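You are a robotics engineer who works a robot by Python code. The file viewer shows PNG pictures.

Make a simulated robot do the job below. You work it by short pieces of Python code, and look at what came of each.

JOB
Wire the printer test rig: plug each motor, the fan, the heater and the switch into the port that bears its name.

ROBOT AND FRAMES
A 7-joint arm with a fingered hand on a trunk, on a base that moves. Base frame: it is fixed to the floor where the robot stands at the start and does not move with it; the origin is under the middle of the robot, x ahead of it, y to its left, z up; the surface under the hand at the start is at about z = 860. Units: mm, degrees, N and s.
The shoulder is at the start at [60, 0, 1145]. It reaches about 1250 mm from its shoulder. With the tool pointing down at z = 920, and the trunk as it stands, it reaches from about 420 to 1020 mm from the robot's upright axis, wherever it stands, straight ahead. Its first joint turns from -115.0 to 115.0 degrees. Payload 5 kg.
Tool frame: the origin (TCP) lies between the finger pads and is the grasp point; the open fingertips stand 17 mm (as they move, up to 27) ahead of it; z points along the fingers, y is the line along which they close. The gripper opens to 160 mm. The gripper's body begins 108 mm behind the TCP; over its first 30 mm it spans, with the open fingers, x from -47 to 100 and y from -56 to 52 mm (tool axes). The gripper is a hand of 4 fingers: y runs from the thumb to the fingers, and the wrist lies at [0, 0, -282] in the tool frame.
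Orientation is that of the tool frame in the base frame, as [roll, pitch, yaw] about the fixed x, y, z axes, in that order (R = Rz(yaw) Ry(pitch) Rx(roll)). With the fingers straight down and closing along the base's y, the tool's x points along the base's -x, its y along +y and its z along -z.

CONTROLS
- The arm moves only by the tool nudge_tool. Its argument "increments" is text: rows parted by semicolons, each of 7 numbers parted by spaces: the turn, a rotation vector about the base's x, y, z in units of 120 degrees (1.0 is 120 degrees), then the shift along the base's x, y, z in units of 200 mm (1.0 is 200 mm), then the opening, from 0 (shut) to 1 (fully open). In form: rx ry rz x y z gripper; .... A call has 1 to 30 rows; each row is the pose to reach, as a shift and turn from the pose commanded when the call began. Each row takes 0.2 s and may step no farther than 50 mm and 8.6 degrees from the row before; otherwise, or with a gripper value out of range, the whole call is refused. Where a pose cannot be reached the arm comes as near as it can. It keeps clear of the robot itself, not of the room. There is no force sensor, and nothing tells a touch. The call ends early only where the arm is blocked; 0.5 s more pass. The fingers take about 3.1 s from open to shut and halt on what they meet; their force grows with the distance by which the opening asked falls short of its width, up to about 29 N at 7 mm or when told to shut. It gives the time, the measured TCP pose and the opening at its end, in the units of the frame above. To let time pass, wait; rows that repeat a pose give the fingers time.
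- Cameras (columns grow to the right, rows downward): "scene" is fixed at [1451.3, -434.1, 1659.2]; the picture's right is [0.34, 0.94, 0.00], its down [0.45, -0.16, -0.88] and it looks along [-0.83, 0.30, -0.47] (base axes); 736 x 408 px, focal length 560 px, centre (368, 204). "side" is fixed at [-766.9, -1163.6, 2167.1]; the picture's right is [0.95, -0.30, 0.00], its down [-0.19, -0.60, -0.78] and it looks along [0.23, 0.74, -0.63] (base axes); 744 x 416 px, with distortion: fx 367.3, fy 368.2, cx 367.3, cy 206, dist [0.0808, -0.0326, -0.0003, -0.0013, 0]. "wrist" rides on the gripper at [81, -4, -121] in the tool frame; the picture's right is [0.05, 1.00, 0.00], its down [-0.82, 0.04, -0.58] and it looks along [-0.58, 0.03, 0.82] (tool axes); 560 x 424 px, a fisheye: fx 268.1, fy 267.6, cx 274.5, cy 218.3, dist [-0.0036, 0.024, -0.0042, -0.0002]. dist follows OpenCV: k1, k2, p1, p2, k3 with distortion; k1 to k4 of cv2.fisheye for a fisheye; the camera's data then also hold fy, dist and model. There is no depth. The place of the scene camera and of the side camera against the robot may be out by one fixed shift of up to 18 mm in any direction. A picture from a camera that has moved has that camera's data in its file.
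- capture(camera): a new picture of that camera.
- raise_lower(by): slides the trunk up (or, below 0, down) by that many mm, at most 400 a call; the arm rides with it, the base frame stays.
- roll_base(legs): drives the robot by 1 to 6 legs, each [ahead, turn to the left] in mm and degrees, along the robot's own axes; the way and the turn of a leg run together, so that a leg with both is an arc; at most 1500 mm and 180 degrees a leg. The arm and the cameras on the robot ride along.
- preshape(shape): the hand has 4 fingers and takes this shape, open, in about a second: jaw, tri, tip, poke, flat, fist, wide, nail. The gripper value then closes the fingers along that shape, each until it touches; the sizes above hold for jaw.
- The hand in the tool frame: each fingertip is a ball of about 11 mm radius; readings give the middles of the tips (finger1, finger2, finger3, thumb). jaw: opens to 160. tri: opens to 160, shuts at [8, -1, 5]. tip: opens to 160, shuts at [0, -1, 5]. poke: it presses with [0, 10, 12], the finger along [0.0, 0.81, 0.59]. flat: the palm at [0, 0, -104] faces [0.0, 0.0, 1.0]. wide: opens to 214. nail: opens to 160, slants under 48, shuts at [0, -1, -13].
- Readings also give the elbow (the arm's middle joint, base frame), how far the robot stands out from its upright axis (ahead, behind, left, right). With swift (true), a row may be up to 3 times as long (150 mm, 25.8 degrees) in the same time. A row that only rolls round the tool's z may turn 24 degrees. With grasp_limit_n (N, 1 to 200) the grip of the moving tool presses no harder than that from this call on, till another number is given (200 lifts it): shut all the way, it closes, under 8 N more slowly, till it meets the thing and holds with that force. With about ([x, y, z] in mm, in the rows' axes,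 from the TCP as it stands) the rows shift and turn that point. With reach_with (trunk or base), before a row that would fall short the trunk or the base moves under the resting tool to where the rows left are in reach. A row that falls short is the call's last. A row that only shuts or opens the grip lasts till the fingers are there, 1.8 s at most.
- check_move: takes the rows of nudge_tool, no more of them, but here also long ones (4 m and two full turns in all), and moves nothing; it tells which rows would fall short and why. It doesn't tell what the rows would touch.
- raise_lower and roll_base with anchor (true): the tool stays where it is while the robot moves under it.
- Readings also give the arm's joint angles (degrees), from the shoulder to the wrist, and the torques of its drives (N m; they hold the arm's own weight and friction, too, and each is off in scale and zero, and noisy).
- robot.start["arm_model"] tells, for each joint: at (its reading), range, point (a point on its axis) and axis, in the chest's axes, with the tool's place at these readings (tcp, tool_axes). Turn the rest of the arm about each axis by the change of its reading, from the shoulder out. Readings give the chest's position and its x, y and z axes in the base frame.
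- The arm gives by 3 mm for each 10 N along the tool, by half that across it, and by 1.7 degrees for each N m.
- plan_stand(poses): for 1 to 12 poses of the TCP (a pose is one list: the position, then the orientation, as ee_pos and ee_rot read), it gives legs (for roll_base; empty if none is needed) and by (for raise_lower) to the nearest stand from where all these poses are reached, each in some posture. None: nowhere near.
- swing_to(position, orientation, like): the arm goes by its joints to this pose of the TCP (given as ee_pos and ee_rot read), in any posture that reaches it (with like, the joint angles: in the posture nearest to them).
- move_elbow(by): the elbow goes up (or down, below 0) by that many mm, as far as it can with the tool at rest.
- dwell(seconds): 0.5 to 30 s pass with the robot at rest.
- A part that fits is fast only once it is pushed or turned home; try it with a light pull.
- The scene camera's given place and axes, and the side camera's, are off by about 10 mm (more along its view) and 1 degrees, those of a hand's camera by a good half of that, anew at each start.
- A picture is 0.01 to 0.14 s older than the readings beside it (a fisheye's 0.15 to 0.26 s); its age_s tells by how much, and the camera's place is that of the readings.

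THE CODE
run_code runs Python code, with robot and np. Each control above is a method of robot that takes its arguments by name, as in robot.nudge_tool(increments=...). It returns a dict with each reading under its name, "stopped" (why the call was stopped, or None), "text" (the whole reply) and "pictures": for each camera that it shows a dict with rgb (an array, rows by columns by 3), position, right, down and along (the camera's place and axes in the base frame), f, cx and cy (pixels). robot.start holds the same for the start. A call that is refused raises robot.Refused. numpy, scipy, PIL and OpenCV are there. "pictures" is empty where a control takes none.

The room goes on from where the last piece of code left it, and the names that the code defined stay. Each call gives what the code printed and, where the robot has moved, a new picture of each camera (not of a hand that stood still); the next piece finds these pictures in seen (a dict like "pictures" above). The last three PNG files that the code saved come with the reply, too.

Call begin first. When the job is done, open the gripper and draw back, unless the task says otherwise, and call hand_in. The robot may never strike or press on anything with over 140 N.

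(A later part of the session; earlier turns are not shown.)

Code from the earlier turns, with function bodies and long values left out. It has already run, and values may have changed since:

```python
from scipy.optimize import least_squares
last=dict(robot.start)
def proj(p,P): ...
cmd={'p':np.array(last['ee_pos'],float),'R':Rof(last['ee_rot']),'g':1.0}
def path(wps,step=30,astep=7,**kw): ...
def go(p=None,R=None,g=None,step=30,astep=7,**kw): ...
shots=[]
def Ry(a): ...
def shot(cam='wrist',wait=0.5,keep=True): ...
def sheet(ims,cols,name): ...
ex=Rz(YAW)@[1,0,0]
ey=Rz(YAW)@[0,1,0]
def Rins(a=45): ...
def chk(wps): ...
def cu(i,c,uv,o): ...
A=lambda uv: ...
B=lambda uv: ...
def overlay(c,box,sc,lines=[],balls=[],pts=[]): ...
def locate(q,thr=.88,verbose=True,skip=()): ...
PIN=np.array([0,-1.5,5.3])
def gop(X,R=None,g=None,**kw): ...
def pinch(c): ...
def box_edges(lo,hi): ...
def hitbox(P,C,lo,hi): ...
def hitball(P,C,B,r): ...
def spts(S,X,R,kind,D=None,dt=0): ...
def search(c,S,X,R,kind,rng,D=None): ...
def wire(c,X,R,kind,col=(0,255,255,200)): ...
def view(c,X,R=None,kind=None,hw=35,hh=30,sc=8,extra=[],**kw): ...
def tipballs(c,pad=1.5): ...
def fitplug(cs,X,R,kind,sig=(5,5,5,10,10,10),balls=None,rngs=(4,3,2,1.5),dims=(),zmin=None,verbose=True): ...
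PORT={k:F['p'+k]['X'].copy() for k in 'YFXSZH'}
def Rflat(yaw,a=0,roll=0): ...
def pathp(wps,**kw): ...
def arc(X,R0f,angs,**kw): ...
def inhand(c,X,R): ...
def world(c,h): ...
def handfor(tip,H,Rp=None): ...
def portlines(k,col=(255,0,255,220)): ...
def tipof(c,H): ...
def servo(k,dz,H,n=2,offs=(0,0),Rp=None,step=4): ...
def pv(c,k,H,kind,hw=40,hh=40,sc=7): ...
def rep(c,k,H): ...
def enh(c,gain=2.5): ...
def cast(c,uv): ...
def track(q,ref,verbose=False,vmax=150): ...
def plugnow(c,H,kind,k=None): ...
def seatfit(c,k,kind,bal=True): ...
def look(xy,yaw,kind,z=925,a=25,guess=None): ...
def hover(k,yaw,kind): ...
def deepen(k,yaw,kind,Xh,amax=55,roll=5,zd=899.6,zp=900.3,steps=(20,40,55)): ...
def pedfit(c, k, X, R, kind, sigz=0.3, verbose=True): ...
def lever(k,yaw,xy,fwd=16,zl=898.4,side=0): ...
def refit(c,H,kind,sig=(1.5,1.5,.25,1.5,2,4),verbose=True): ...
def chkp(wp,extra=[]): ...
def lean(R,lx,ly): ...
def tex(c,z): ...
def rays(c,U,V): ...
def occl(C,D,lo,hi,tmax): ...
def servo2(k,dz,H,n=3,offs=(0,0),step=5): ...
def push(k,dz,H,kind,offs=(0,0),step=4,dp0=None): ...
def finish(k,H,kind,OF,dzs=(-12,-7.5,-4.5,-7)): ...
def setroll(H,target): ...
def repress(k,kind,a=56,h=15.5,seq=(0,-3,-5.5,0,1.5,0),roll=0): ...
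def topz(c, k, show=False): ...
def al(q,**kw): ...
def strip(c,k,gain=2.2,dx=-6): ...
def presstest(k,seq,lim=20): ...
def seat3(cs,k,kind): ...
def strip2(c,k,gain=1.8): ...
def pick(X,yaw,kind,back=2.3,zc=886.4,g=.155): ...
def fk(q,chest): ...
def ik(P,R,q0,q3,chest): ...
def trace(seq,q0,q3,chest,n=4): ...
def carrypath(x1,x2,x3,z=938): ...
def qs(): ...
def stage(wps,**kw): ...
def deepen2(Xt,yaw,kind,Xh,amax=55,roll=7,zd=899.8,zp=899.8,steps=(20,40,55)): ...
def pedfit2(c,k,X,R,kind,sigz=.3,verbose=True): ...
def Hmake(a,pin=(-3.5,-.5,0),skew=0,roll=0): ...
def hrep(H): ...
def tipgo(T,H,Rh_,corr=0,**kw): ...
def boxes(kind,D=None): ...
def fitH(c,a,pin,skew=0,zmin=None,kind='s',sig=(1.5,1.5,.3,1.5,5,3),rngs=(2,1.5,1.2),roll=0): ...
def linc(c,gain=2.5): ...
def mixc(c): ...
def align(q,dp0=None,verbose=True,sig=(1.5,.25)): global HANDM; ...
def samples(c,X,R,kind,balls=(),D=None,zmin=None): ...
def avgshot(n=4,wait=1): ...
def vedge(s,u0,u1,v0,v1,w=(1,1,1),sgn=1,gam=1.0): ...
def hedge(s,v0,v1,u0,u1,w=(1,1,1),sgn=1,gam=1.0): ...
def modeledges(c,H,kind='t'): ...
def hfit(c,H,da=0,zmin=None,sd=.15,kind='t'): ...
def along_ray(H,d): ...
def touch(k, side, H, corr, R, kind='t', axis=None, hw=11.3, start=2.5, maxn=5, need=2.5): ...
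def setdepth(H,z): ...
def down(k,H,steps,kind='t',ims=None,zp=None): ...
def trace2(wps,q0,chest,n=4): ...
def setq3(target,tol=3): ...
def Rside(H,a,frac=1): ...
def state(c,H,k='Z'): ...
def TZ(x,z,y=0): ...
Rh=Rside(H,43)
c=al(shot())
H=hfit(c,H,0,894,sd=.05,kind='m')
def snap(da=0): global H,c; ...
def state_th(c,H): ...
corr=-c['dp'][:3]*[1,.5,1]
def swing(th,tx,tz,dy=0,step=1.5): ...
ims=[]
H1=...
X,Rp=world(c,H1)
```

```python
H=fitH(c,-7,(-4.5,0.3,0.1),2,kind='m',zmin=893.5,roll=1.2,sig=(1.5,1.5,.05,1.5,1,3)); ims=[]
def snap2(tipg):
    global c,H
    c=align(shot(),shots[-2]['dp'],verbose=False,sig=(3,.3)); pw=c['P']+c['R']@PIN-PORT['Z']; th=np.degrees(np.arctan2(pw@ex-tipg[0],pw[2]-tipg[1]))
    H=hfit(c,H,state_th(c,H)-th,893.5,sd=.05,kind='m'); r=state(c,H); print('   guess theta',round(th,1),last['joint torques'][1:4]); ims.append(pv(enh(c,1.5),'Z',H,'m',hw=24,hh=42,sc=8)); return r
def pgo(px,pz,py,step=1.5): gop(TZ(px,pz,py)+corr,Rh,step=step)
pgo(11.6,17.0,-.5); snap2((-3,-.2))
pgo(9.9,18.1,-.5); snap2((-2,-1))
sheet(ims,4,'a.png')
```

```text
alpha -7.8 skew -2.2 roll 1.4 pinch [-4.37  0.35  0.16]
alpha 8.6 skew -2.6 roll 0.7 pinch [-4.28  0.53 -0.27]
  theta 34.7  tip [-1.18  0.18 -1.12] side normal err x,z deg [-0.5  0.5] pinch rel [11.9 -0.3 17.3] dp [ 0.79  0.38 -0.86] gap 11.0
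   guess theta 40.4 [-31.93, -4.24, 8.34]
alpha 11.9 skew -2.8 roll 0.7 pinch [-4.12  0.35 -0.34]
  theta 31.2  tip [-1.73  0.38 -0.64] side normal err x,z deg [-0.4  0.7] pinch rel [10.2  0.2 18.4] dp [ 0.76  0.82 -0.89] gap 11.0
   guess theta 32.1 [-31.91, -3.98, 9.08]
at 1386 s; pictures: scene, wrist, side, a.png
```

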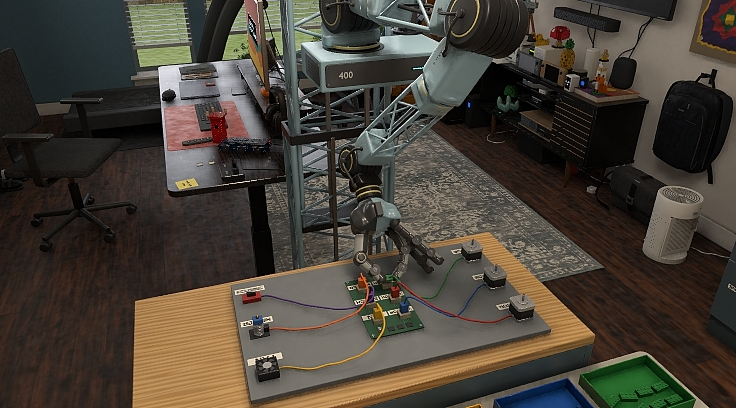

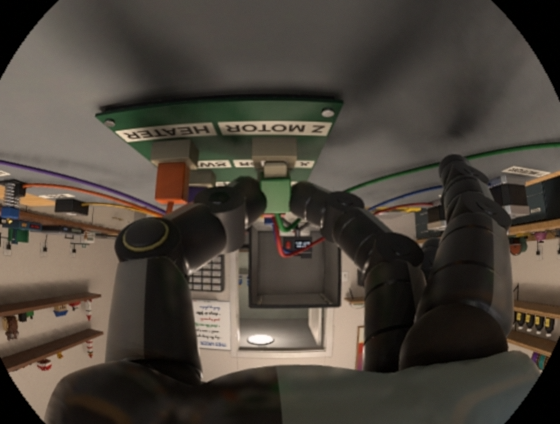

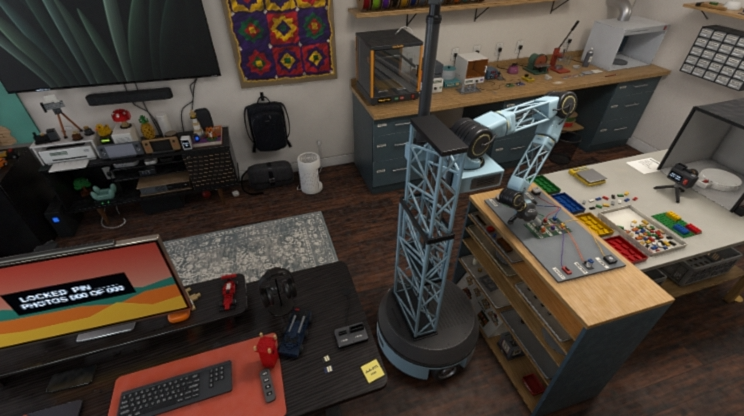

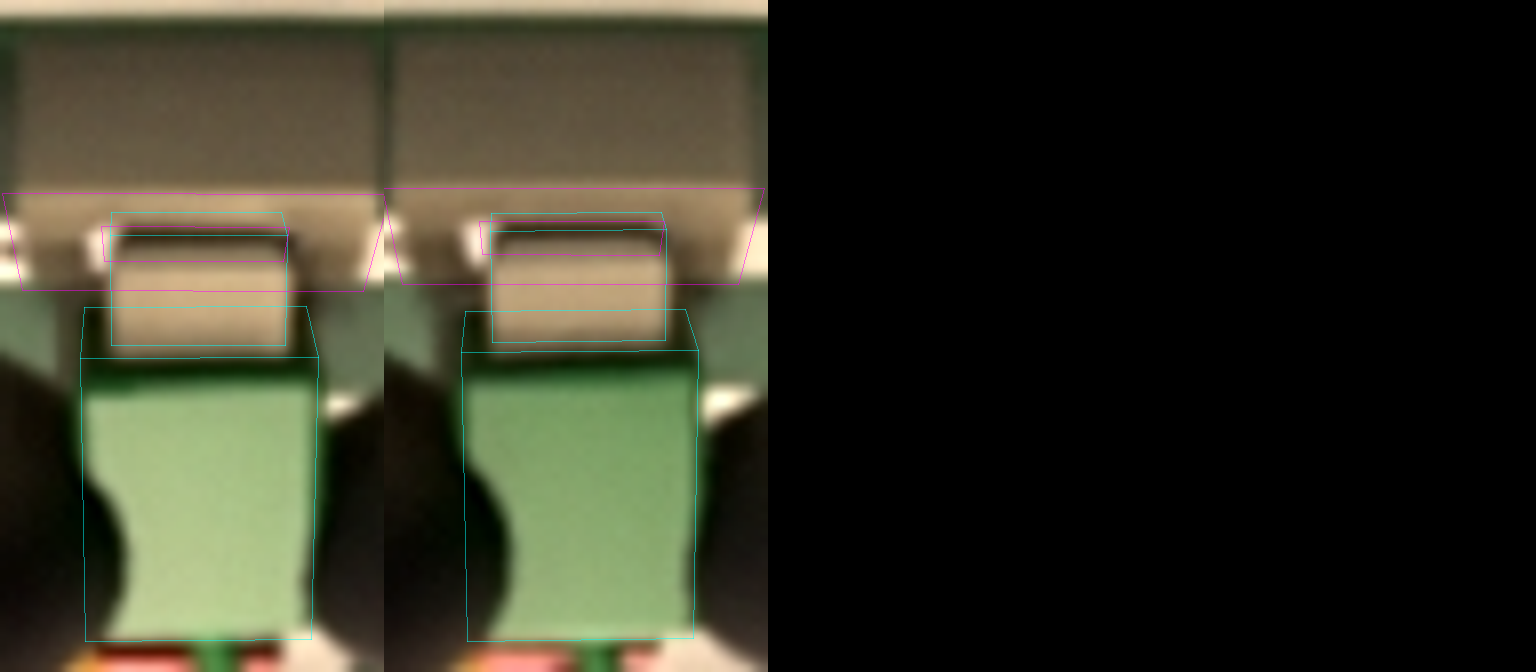

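```python
ims=[]
for a,pin in [(0,(-4.2,0.35,0)),(3,(-4.2,0.35,0)),(6,(-4,.35,0))]:
    H1=fitH(c,a,pin,2,kind='m',zmin=893.5,roll=.7,sig=(1.5,1.5,.05,1.5,1.5,3),rngs=(1.2,1,1)); state(c,H1); ims.append(pv(enh(c,1.7),'Z',H1,'m',hw=26,hh=44,sc=9))
X,Rp=world(c,H1); ims.append(view(enh(c,2.5),X+Rp@[10,0,0],hw=26,hh=44,sc=9))
sheet(ims,4,'a.png')
```

```text
alpha -1.0 skew -2.7 roll 0.9 pinch [-4.42  0.37  0.08]
  theta 44.1  tip [-5.6   0.43  2.01] side normal err x,z deg [-0.1  0.5] pinch rel [10.2  0.2 18.4] dp [ 0.76  0.82 -0.89] gap 11.0
alpha 2.5 skew -2.6 roll 1.2 pinch [-4.35  0.35  0.03]
  theta 40.5  tip [-4.54  0.46  1.15] side normal err x,z deg [-0.5  0.6] pinch rel [10.2  0.2 18.4] dp [ 0.76  0.82 -0.89] gap 11.0
alpha 6.2 skew -2.7 roll 1.1 pinch [-4.25  0.36 -0.02]
  theta 36.9  tip [-3.39  0.44  0.35] side normal err x,z deg [-0.6  0.7] pinch rel [10.2  0.2 18.4] dp [ 0.76  0.82 -0.89] gap 11.0
at 1386 s; pictures: a.png
```

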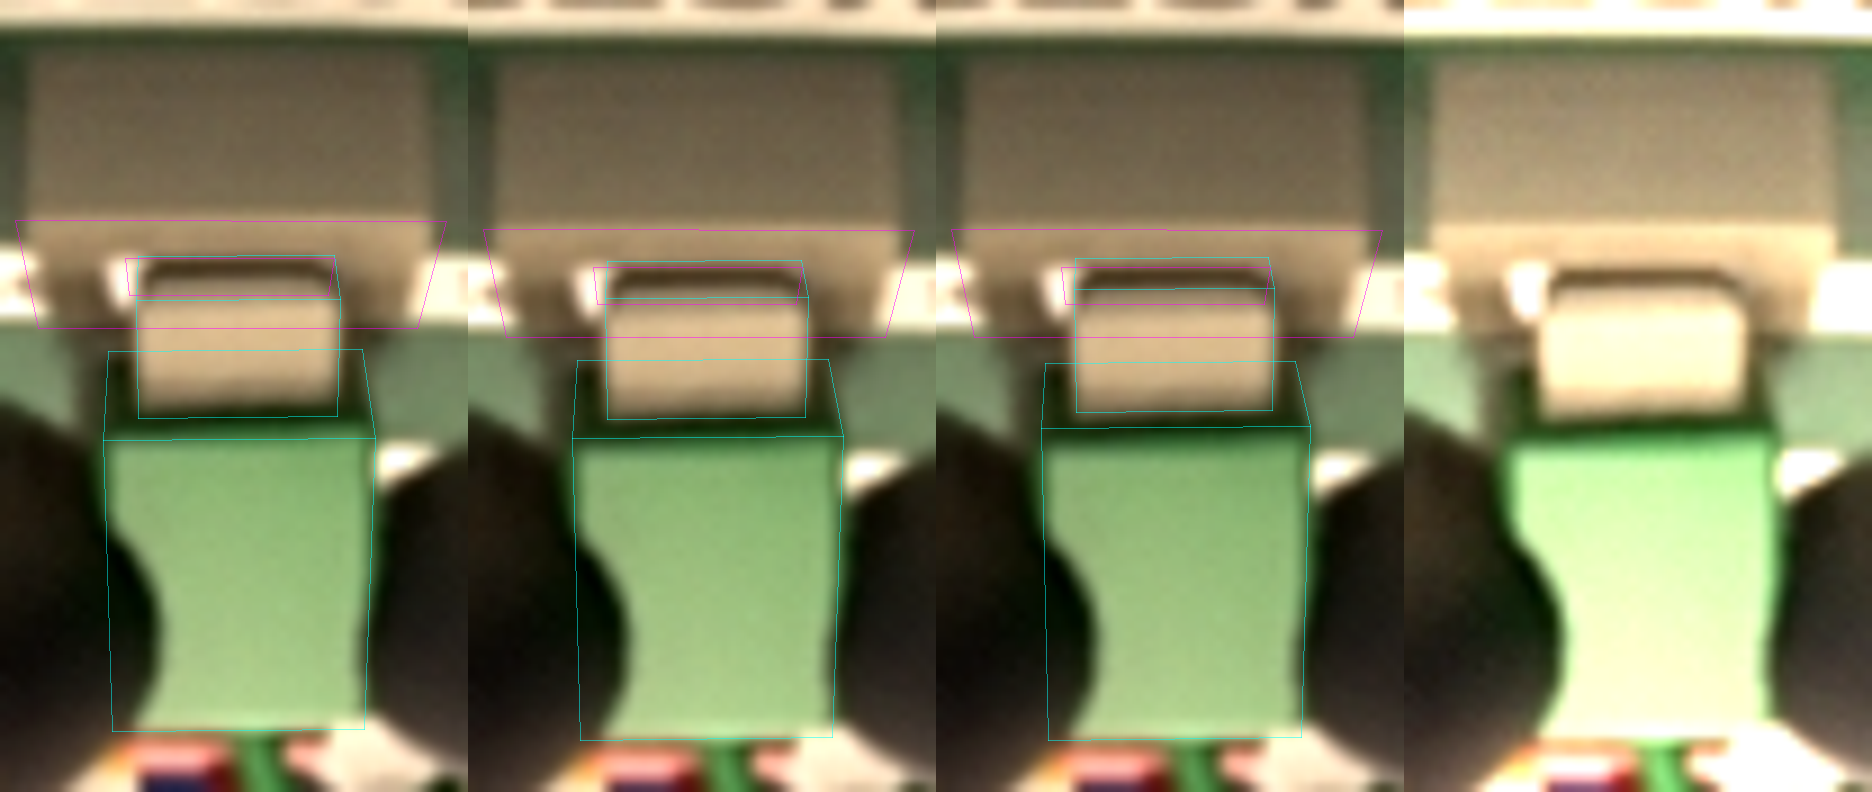

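```python
H=fitH(c,2,(-4.35,0.35,0),2.6,kind='m',zmin=893.5,roll=1,sig=(1.5,1.5,.05,1.5,1.5,3),rngs=(1.2,1,1)); ims=[]
def snap3(da=0):
    global c,H
    c=align(shot(),shots[-2]['dp'],verbose=False,sig=(3,.3))
    X,R=world(c,H); pw=c['P']+c['R']@PIN; Q=R@Ry(da)@R.T; X=pw+Q@(X-pw); R=Q@R
    X,R=fitplug([c],X,R,'m',sig=(1.5,1.5,.05,1,3,2),balls=[tipballs(c,.5)],zmin=893.5,rngs=(1.5,1.2,1),verbose=False); H=inhand(c,X,R); hrep(H)
    r=state(c,H); print('   ',last['joint torques'][1:4]); ims.append(pv(enh(c,1.7),'Z',H,'m',hw=24,hh=42,sc=8)); return r
corr=-c['dp'][:3]
pgo(12.4,17.6,-1.0); snap3()
pgo(12.4,16.0,-.8); snap3()
sheet(ims,4,'a.png')
```

```text
alpha 1.4 skew -2.9 roll 1.5 pinch [-4.37  0.42  0.04]
alpha 2.0 skew -2.4 roll 1.6 pinch [-4.46  0.34 -0.01]
  theta 41.0  tip [-2.53 -0.6   0.49] side normal err x,z deg [-1.   0.9] pinch rel [12.4 -0.9 17.7] dp [ 0.76  0.88 -0.82] gap 11.0
    [-33.29, -3.86, 8.15]
alpha 5.6 skew -2.6 roll 1.5 pinch [-4.22  0.37 -0.27]
  theta 37.6  tip [-1.37 -0.44 -1.38] side normal err x,z deg [-1.   1.1] pinch rel [12.6 -0.7 16.3] dp [ 0.93  0.9  -0.57] gap 11.0
    [-32.62, -4.71, 8.08]
at 1389 s; pictures: scene, wrist, side, a.png
```

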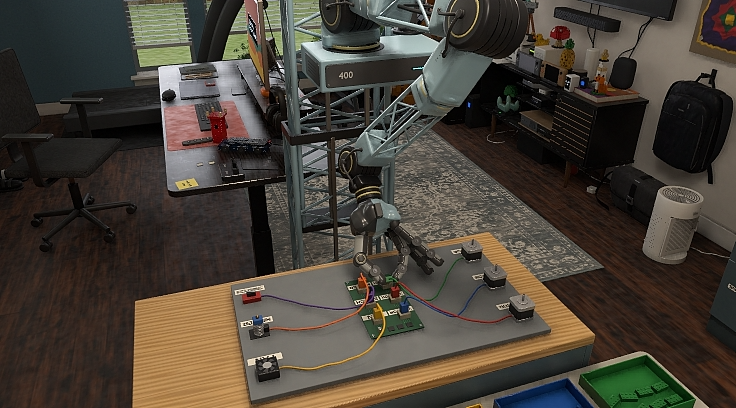

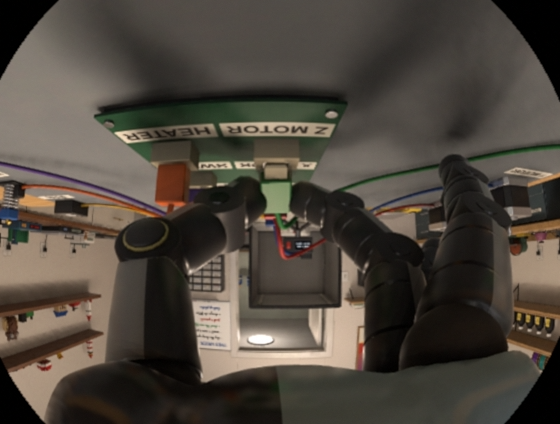

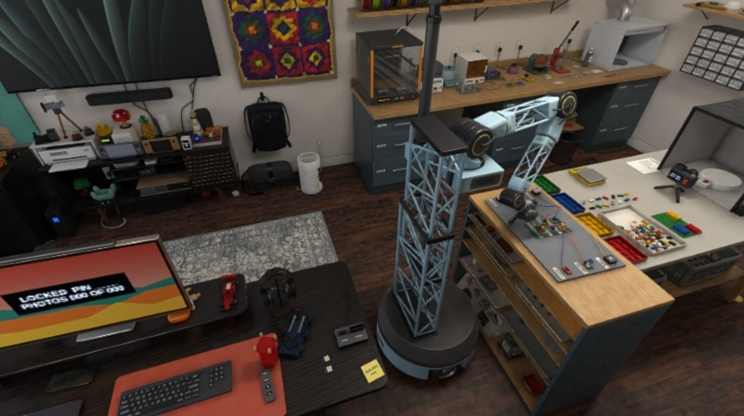

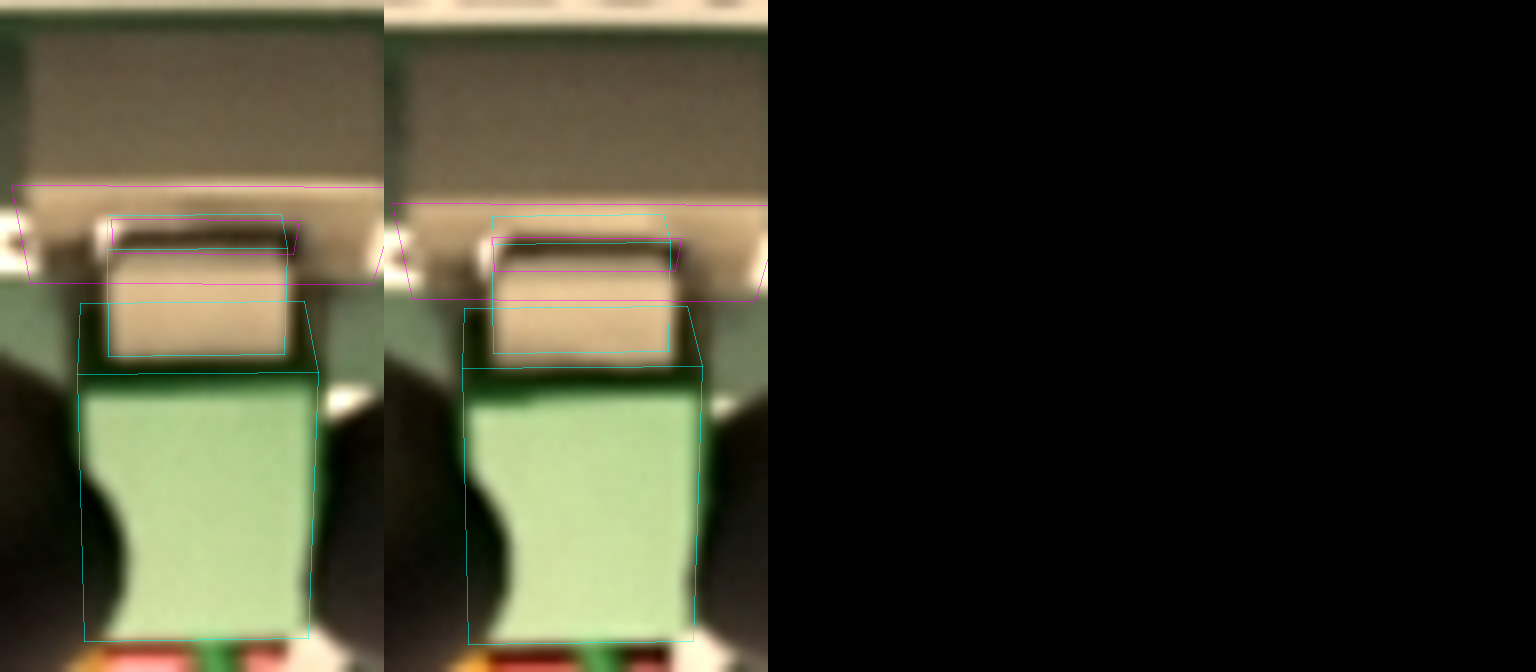

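```python
from scipy.ndimage import map_coordinates, gaussian_filter1d
def edges2(c,H):
    X,R=world(c,H); a=proj(c,X+R@[10.5,-1.5,6]); b=proj(c,X+R@[-10.5,-1.5,6]); d=(b-a)/np.linalg.norm(b-a); nrm=np.array([d[1],-d[0]]); Ln=np.linalg.norm(b-a)
    s=np.arange(-8,Ln+8,.1); im=c['rgb'].astype(float)
    def prof(offs,ch): return np.mean([map_coordinates(ch,[(a[1]+s*d[1]+o*nrm[1]),(a[0]+s*d[0]+o*nrm[0])],order=1) for o in offs],0)
    G=prof(np.arange(-6,6.1,1),im[...,1]); g=np.gradient(gaussian_filter1d(G,6)); m=(s>-6)&(s<7); sf=s[m][np.argmax(g[m])]
    Gr=prof([-10,-9,-8,-7,3,4,5],im[...,1]-.5*(im[...,0]+im[...,2])); g=np.gradient(gaussian_filter1d(Gr,6)); m=(s>Ln-6)&(s<Ln+6); sr=s[m][np.argmin(g[m])]
    return a+sf*d,a+sr*d,d
def fit2(c,H):
    A,B,d=edges2(c,H); X,R=world(c,H); pw=c['P']+c['R']@PIN
    def un(x):
        Q=R@Ry(x[0])@R.T; R2=Q@R; return pw+Q@(X-pw)+R2[:,0]*x[1],R2
    def res(x):
        X2,R2=un(x); return [(proj(c,X2+R2@[10.5,-1.5,6])-A)@d/.15,(proj(c,X2+R2@[-10.5,-1.5,6])-B)@d/.3,x[1]/2,x[0]/30]
    x=least_squares(res,[0,0]).x; return inhand(c,*un(x))
Hq=Hmake(-8,(-5.8,-.2,.1),2.4,1.2)
for s_ in shots[-10:]:
    cc=al(s_); Hq=fit2(cc,fit2(cc,Hq)); hrep(Hq); state(cc,Hq)
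```

```text
alpha -9.1 skew -2.4 roll 1.2 pinch [-5.74 -0.2   0.1 ]
  theta 64.9  tip [-9.6  -0.99 30.88] side normal err x,z deg [1.9 2.3] pinch rel [12.1  0.3 41.2] dp [-0.77 -0.04 -0.99] gap 13.1
alpha -10.4 skew -2.3 roll 1.3 pinch [-6.09 -0.2   0.1 ]
  theta 53.5  tip [-2.06  0.24  7.92] side normal err x,z deg [-0.4  0.6] pinch rel [17.5  0.5 22.5] dp [ 0.28 -0.52 -1.2 ] gap 11.9
alpha -9.3 skew -2.4 roll 1.3 pinch [-5.74 -0.2   0.1 ]
  theta 52.4  tip [-1.76  0.12  1.76] side normal err x,z deg [-0.2  0.3] pinch rel [17.2  0.3 16.5] dp [ 0.52 -0.38 -1.75] gap 11.9
alpha -9.0 skew -2.4 roll 1.2 pinch [-5.66 -0.2   0.1 ]
  theta 52.1  tip [-2.1   0.47  0.61] side normal err x,z deg [-0.4  0.4] pinch rel [16.7  0.6 15.4] dp [ 0.19  0.4  -0.94] gap 11.9
alpha -8.0 skew -2.4 roll 1.2 pinch [-5.4 -0.2  0.1]
  theta 51.0  tip [-2.45  0.05  0.44] side normal err x,z deg [-0.4  0.4] pinch rel [15.9  0.3 15.4] dp [ 1.22  0.31 -0.12] gap 12.0
alpha -6.5 skew -2.4 roll 1.1 pinch [-4.15 -0.2   0.1 ]
  theta 49.7  tip [-2.86 -0.38  0.57] side normal err x,z deg [-0.2  0.4] pinch rel [14.2 -0.2 15.2] dp [ 1.11 -0.11 -1.51] gap 11.0
alpha 0.7 skew -2.6 roll 0.8 pinch [-3.88 -0.2   0.1 ]
  theta 42.5  tip [-3.13 -0.43  0.98] side normal err x,z deg [-0.3  0.5] pinch rel [11.8 -0.2 17.4] dp [ 0.68  0.5  -0.76] gap 11.0
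alpha 3.1 skew -2.6 roll 0.7 pinch [-3.88 -0.2   0.1 ]
  theta 40.1  tip [-5.11  0.2   1.71] side normal err x,z deg [-0.1  0.5] pinch rel [ 9.1  0.5 18.7] dp [-0.27  1.21 -0.54] gap 11.0
alpha -3.1 skew -2.5 roll 1.0 pinch [-4.18 -0.2   0.1 ]
  theta 46.1  tip [-4.18 -1.18  2.23] side normal err x,z deg [-0.3  0.4] pinch rel [12.  -1.  17.9] dp [ 0.31  0.87 -0.6 ] gap 11.0
alpha -1.4 skew -2.5 roll 0.9 pinch [-3.58 -0.2   0.1 ]
  theta 44.5  tip [-3.01 -0.97  0.79] side normal err x,z deg [-0.3  0.6] pinch rel [12.3 -0.7 16.4] dp [ 0.63  0.93 -0.43] gap 11.0
at 1389 s; pictures: none, as the robot has not moved
```

```python
H=Hq; ims=[]
def snap4(da=0):
    global c,H
    c=align(shot(),shots[-2]['dp'],verbose=False,sig=(3,.3))
    X,R=world(c,H); pw=c['P']+c['R']@PIN; Q=R@Ry(da)@R.T; X=pw+Q@(X-pw); R=Q@R; H=inhand(c,X,R); H=fit2(c,fit2(c,H)); X,R=world(c,H)
    X,R=fitplug([c],X,R,'m',sig=(.05,1.5,.05,1,.1,2),balls=[tipballs(c,.5)],zmin=893.5,rngs=(1.5,1.2,1),verbose=False); H=fit2(c,inhand(c,X,R)); hrep(H)
    r=state(c,H); print('   ',last['joint torques'][1:4]); ims.append(pv(enh(c,1.7),'Z',H,'m',hw=24,hh=42,sc=8)); return r
go(cmd['p']+ex*1.6+ey*.4+[0,0,-.9],step=1); snap4()
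go(cmd['p']+ex*.7+[0,0,-1.3],step=1); snap4()
sheet(ims,4,'a.png')
```

```text
alpha -5.9 skew -2.8 roll 1.2 pinch [-3.94 -0.28  0.11]
  theta 49.1  tip [-3.03 -1.21  0.7 ] side normal err x,z deg [0.  0.9] pinch rel [13.7 -0.7 15.3] dp [ 0.45  0.52 -0.64] gap 10.9
    [-32.55, -4.87, 8.82]
alpha -12.8 skew -2.2 roll 2.3 pinch [-4.18 -0.36  0.07]
  theta 56.0  tip [-4.22 -1.21  1.36] side normal err x,z deg [-0.6  0.4] pinch rel [14.6 -0.9 14.2] dp [ 0.67  0.35 -0.47] gap 10.9
    [-32.67, -5.87, 8.58]
at 1391 s; pictures: scene, wrist, side, a.png
```

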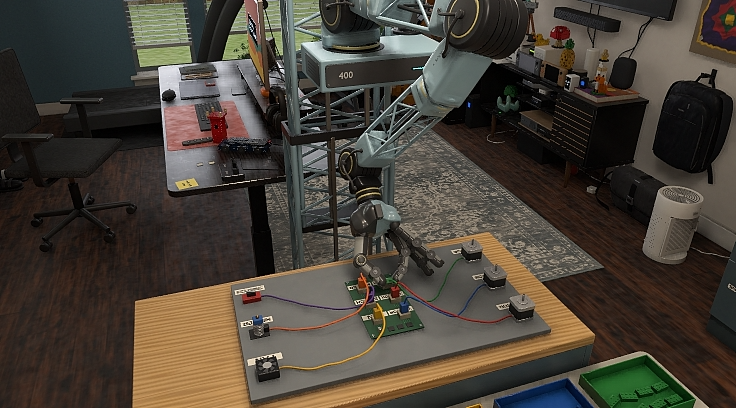

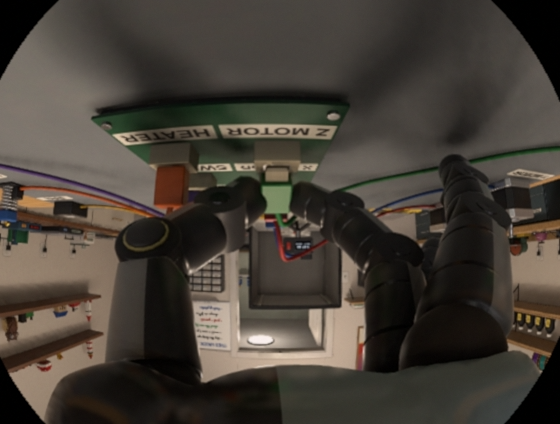

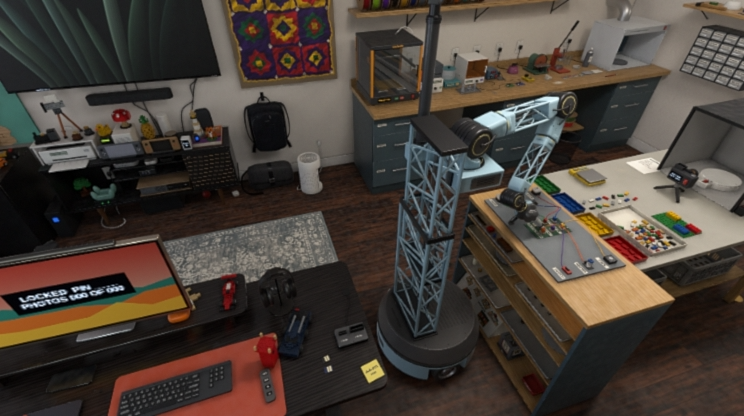

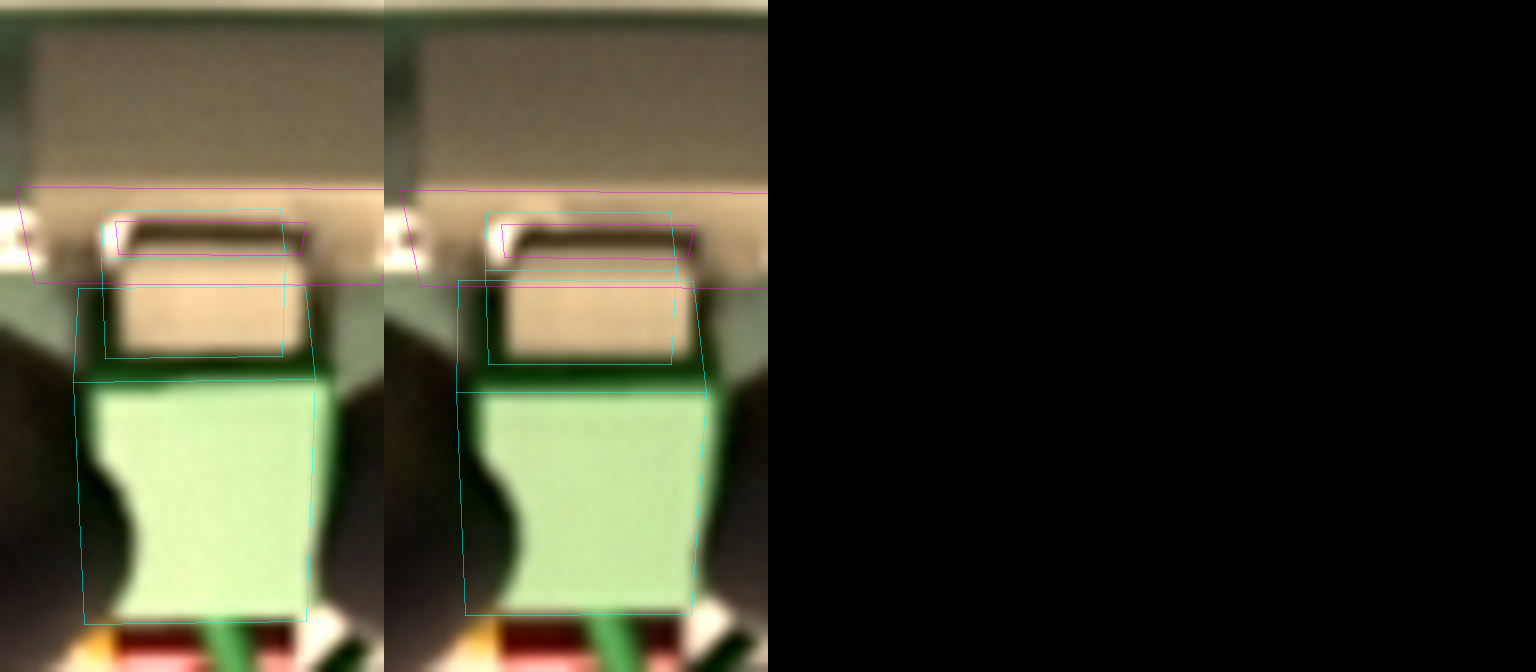

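```python
ims=[]; corr=-c['dp'][:3]
H=Hmake(-12,(-4.1,0.3,.1),0,1.5)
def arcto(phis,r=22.9,cx=-1.5,cz=-1.6,py=-.1):
    return path([(TZ(cx+r*np.sin(np.radians(p)),cz+r*np.cos(np.radians(p)),py)+corr-Rh@PIN,Rh,None) for p in phis],step=3)
arcto([42,37,32,27]); snap4(17)
arcto([23,19]); snap4(8)
sheet(ims,4,'a.png')
```

```text
alpha -9.1 skew -1.4 roll 1.7 pinch [-4.15  0.37  0.09]
  theta 52.2  tip [-8.8   0.54  4.95] side normal err x,z deg [-1.3  0.4] pinch rel [ 8.9 -0.1 18.8] dp [ 0.67  0.33 -0.49] gap 10.9
    [-32.45, -4.58, 7.86]
alpha -9.6 skew -1.6 roll 2.0 pinch [-4.28  0.43  0.08]
  theta 52.8  tip [-12.31   0.58   5.96] side normal err x,z deg [-1.2  0.6] pinch rel [ 5.6 -0.1 19.7] dp [ 0.35  0.34 -0.84] gap 10.9
    [-32.49, -4.48, 8.74]
at 1394 s; pictures: scene, wrist, side, a.png
```

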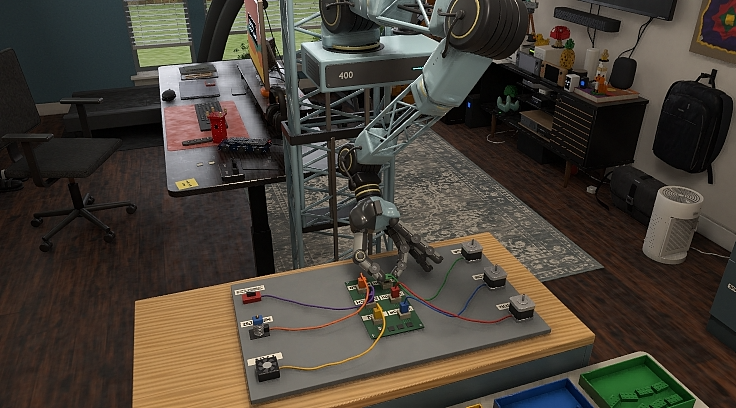

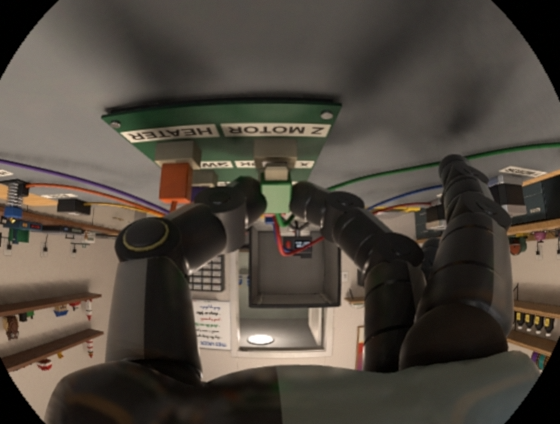

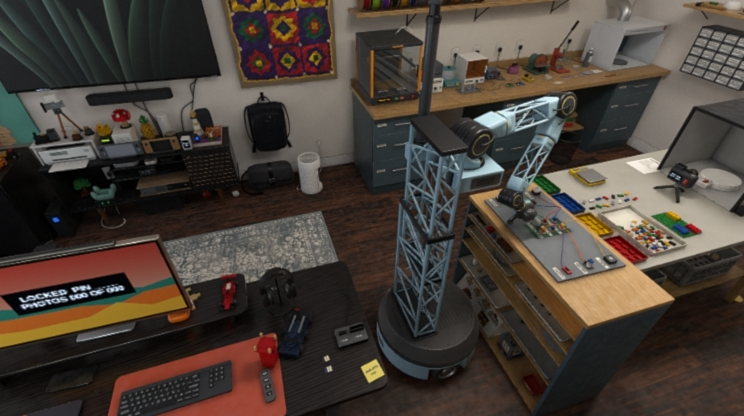

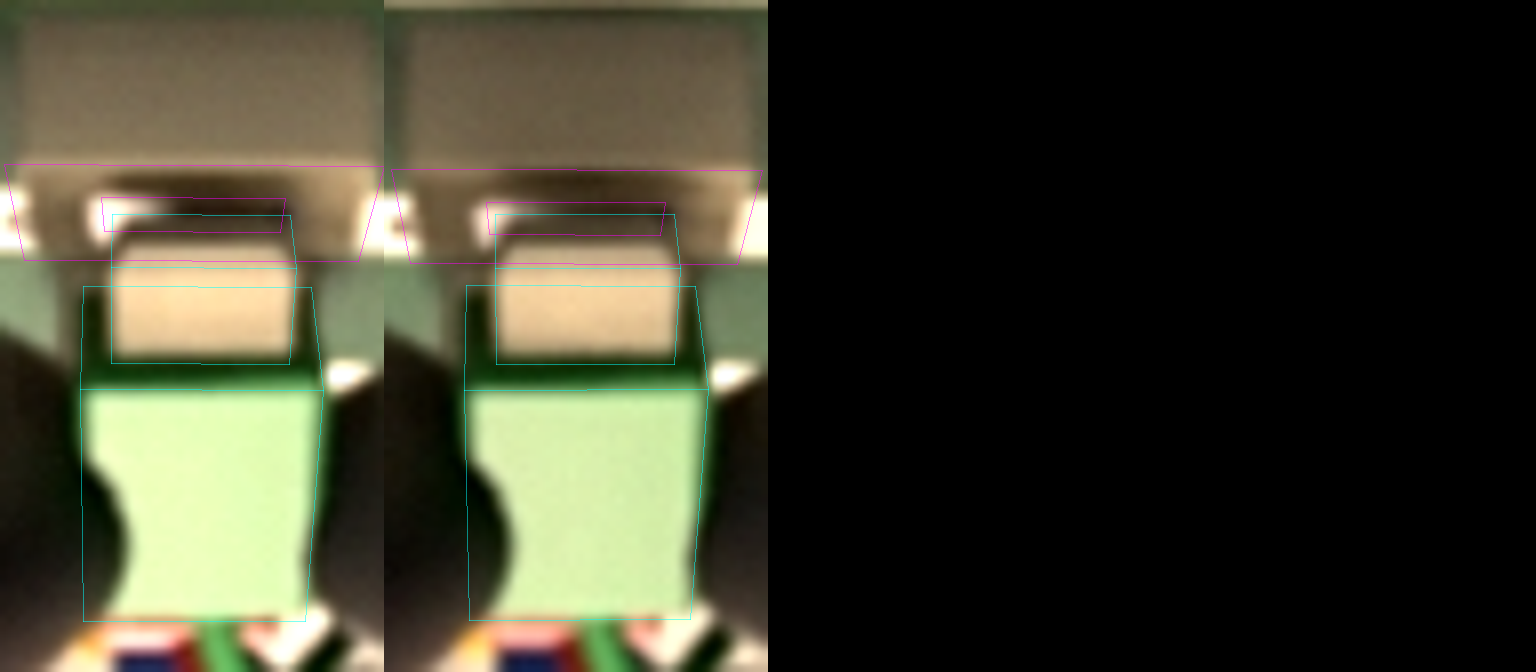

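```python
ims=[]; corr=-c['dp'][:3]
Rh=Rside(H,46)
tipgo(TZ(-10,10,2),H,cmd['R'],corr,step=4)
tipgo(TZ(14.5,7,7),H,Rh,corr,step=8); snap4()
corr=-c['dp'][:3]
tipgo(TZ(14.5,-1,7),H,Rh,corr,step=3); snap4()
for t in c['tips']: print(np.round(c['P']+c['R']@np.array(t),1))
sheet(ims,4,'a.png')
```

```text
alpha -9.1 skew -2.3 roll 2.3 pinch [-4.18  0.59  0.09]
  theta 55.1  tip [14.53  7.4   6.65] side normal err x,z deg [0.4 0.5] pinch rel [32.9  7.  19.6] dp [ 0.21  0.8  -1.07] gap 10.9
    [-33.6, -5.0, 7.94]
alpha -8.0 skew -1.9 roll 1.8 pinch [-3.86  0.53  0.09]
  theta 54.1  tip [15.16  7.27 -0.88] side normal err x,z deg [ 0.3 -0.1] pinch rel [33.   6.8 12.2] dp [ 0.4   0.92 -0.82] gap 10.9
    [-34.75, -5.44, 8.12]
[511.1  42.6 894.2]
[535.7 -47.5 905.8]
[552.2  49.8 939.2]
[532.7 -79.3 904.6]
at 1398 s; pictures: scene, wrist, side, a.png
```

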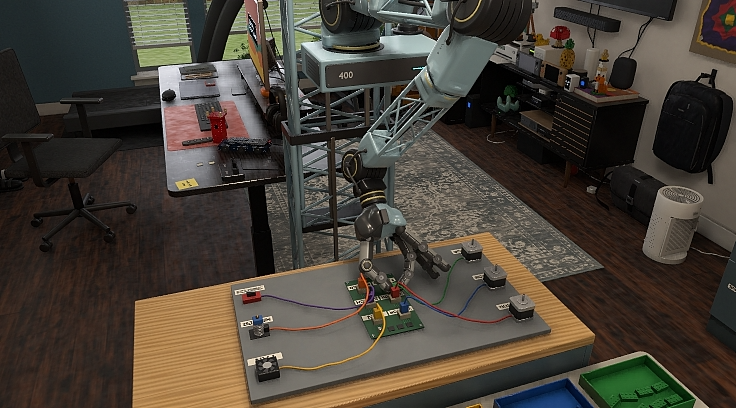

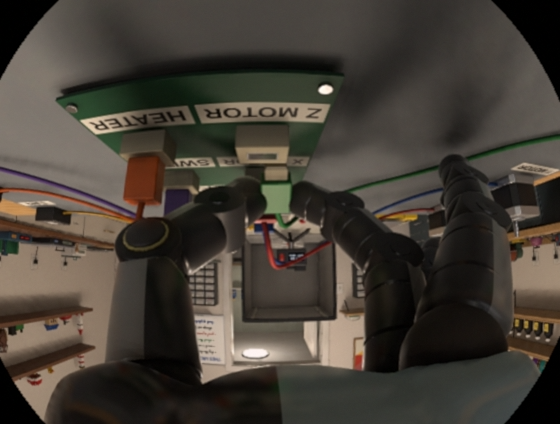

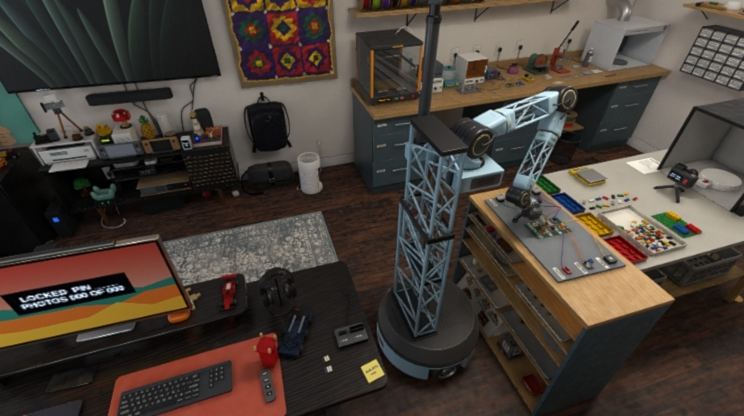

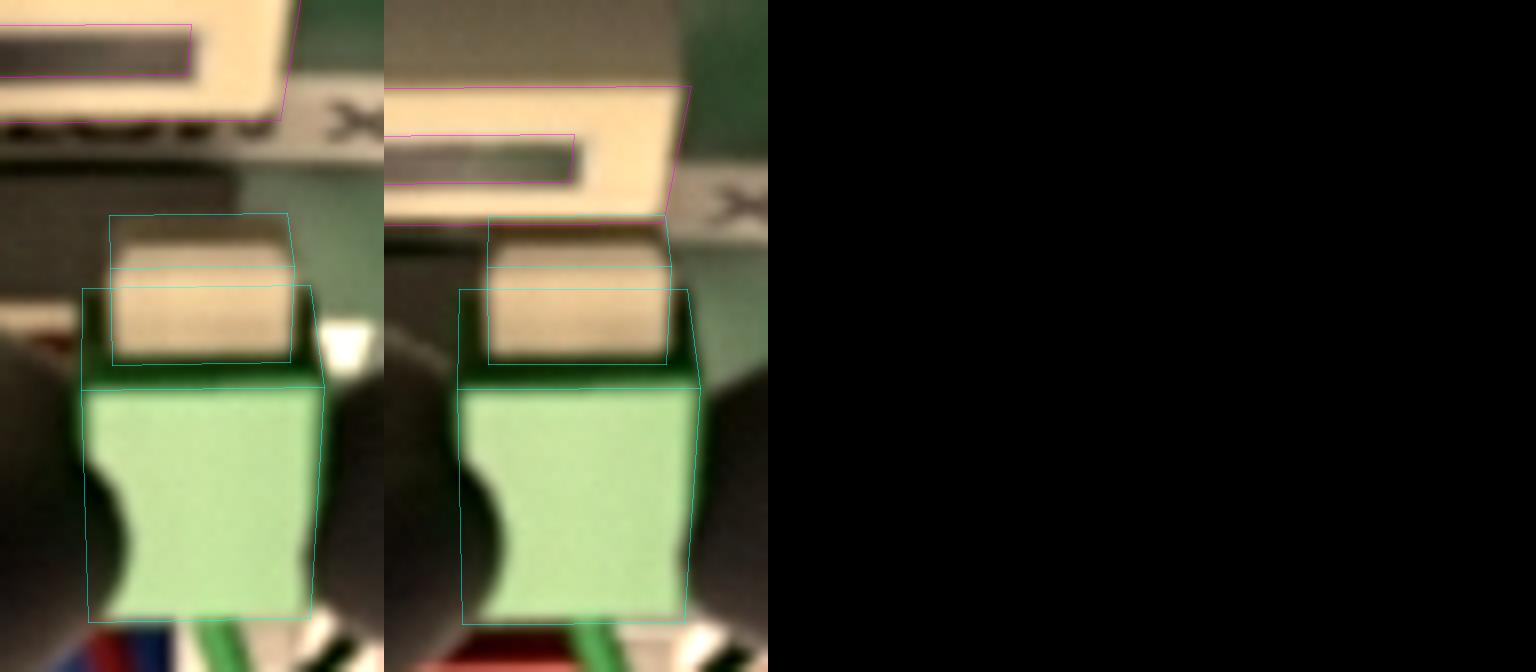

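```python
ims=[]; corr=-c['dp'][:3]
tipgo(TZ(13.6,-4.3,6.7),H,Rh,corr,step=2); snap4()
a0=np.degrees(np.arctan2(H[1][2,0],H[1][0,0])); l0=((PIN-H[0])@H[1])[0]
for i in range(5):
    go(cmd['p']-ex*1.4+[0,0,.0 if i<2 else .3],step=1.5); snap4(1)
    if np.degrees(np.arctan2(H[1][2,0],H[1][0,0]))-a0>4 or ((PIN-H[0])@H[1])[0]-l0>.7: break
sheet(ims,6,'a.png')
```

```text
alpha -7.4 skew -2.4 roll 2.2 pinch [-4.01  0.6   0.1 ]
  theta 53.6  tip [13.48  6.45 -4.39] side normal err x,z deg [0.6 0.6] pinch rel [31.4  6.2  8.9] dp [ 0.34  0.82 -0.7 ] gap 10.9
    [-33.91, -4.84, 7.72]
alpha -8.3 skew -2.4 roll 2.4 pinch [-3.98  0.61  0.11]
  theta 54.4  tip [12.19  6.75 -3.98] side normal err x,z deg [0.3 0.7] pinch rel [30.2  6.4  9.1] dp [ 0.59  1.05 -0.55] gap 10.9
    [-33.56, -5.01, 7.76]
alpha -6.5 skew -2.5 roll 2.5 pinch [-3.86  0.57  0.11]
  theta 52.7  tip [11.16  6.19 -4.58] side normal err x,z deg [0.5 0.8] pinch rel [28.7  6.   9. ] dp [ 0.43  0.58 -0.67] gap 10.9
    [-33.17, -5.62, 7.04]
alpha 5.5 skew -2.6 roll 0.2 pinch [-2.85 -0.16 -0.3 ]
  theta 40.4  tip [14.36  6.08 -6.35] side normal err x,z deg [-2.4  0.9] pinch rel [27.2  6.4  9. ] dp [ 0.3   1.02 -0.96] gap 10.9
    [-33.51, -5.08, 8.67]
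at 1402 s; pictures: scene, wrist, side
```

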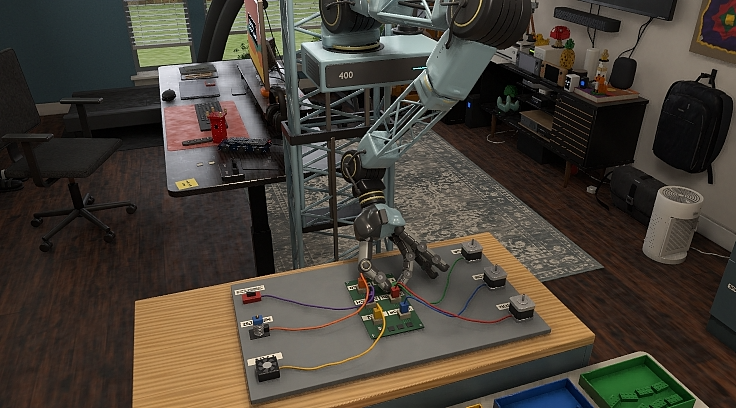

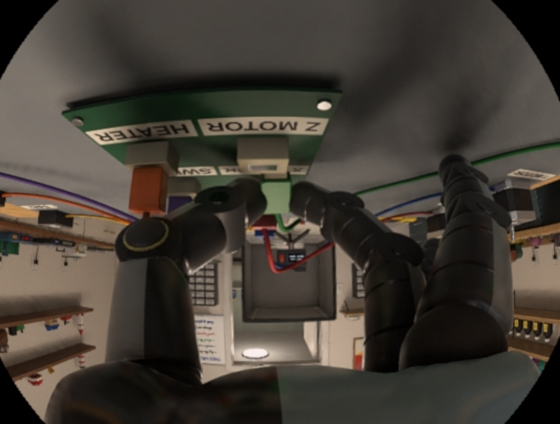

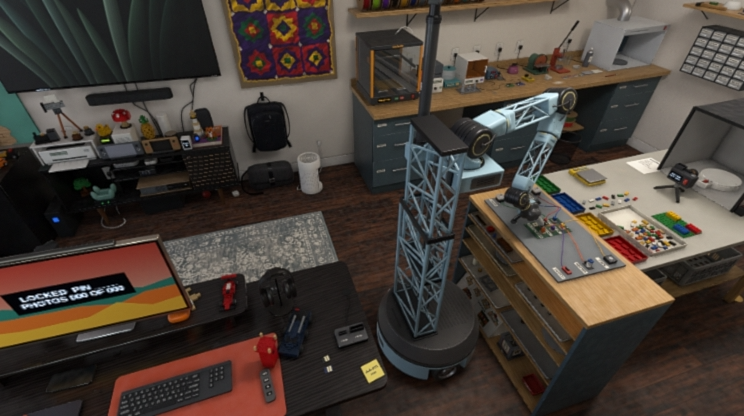

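```python
sheet(ims,4,'a.png')
X,Rp=world(c,H); sheet([view(enh(al(s_),1.6),X,hw=24,hh=34,sc=9) for s_ in shots[-4:]],4,'b.png')
```

```text
at 1402 s; pictures: a.png, b.png
```

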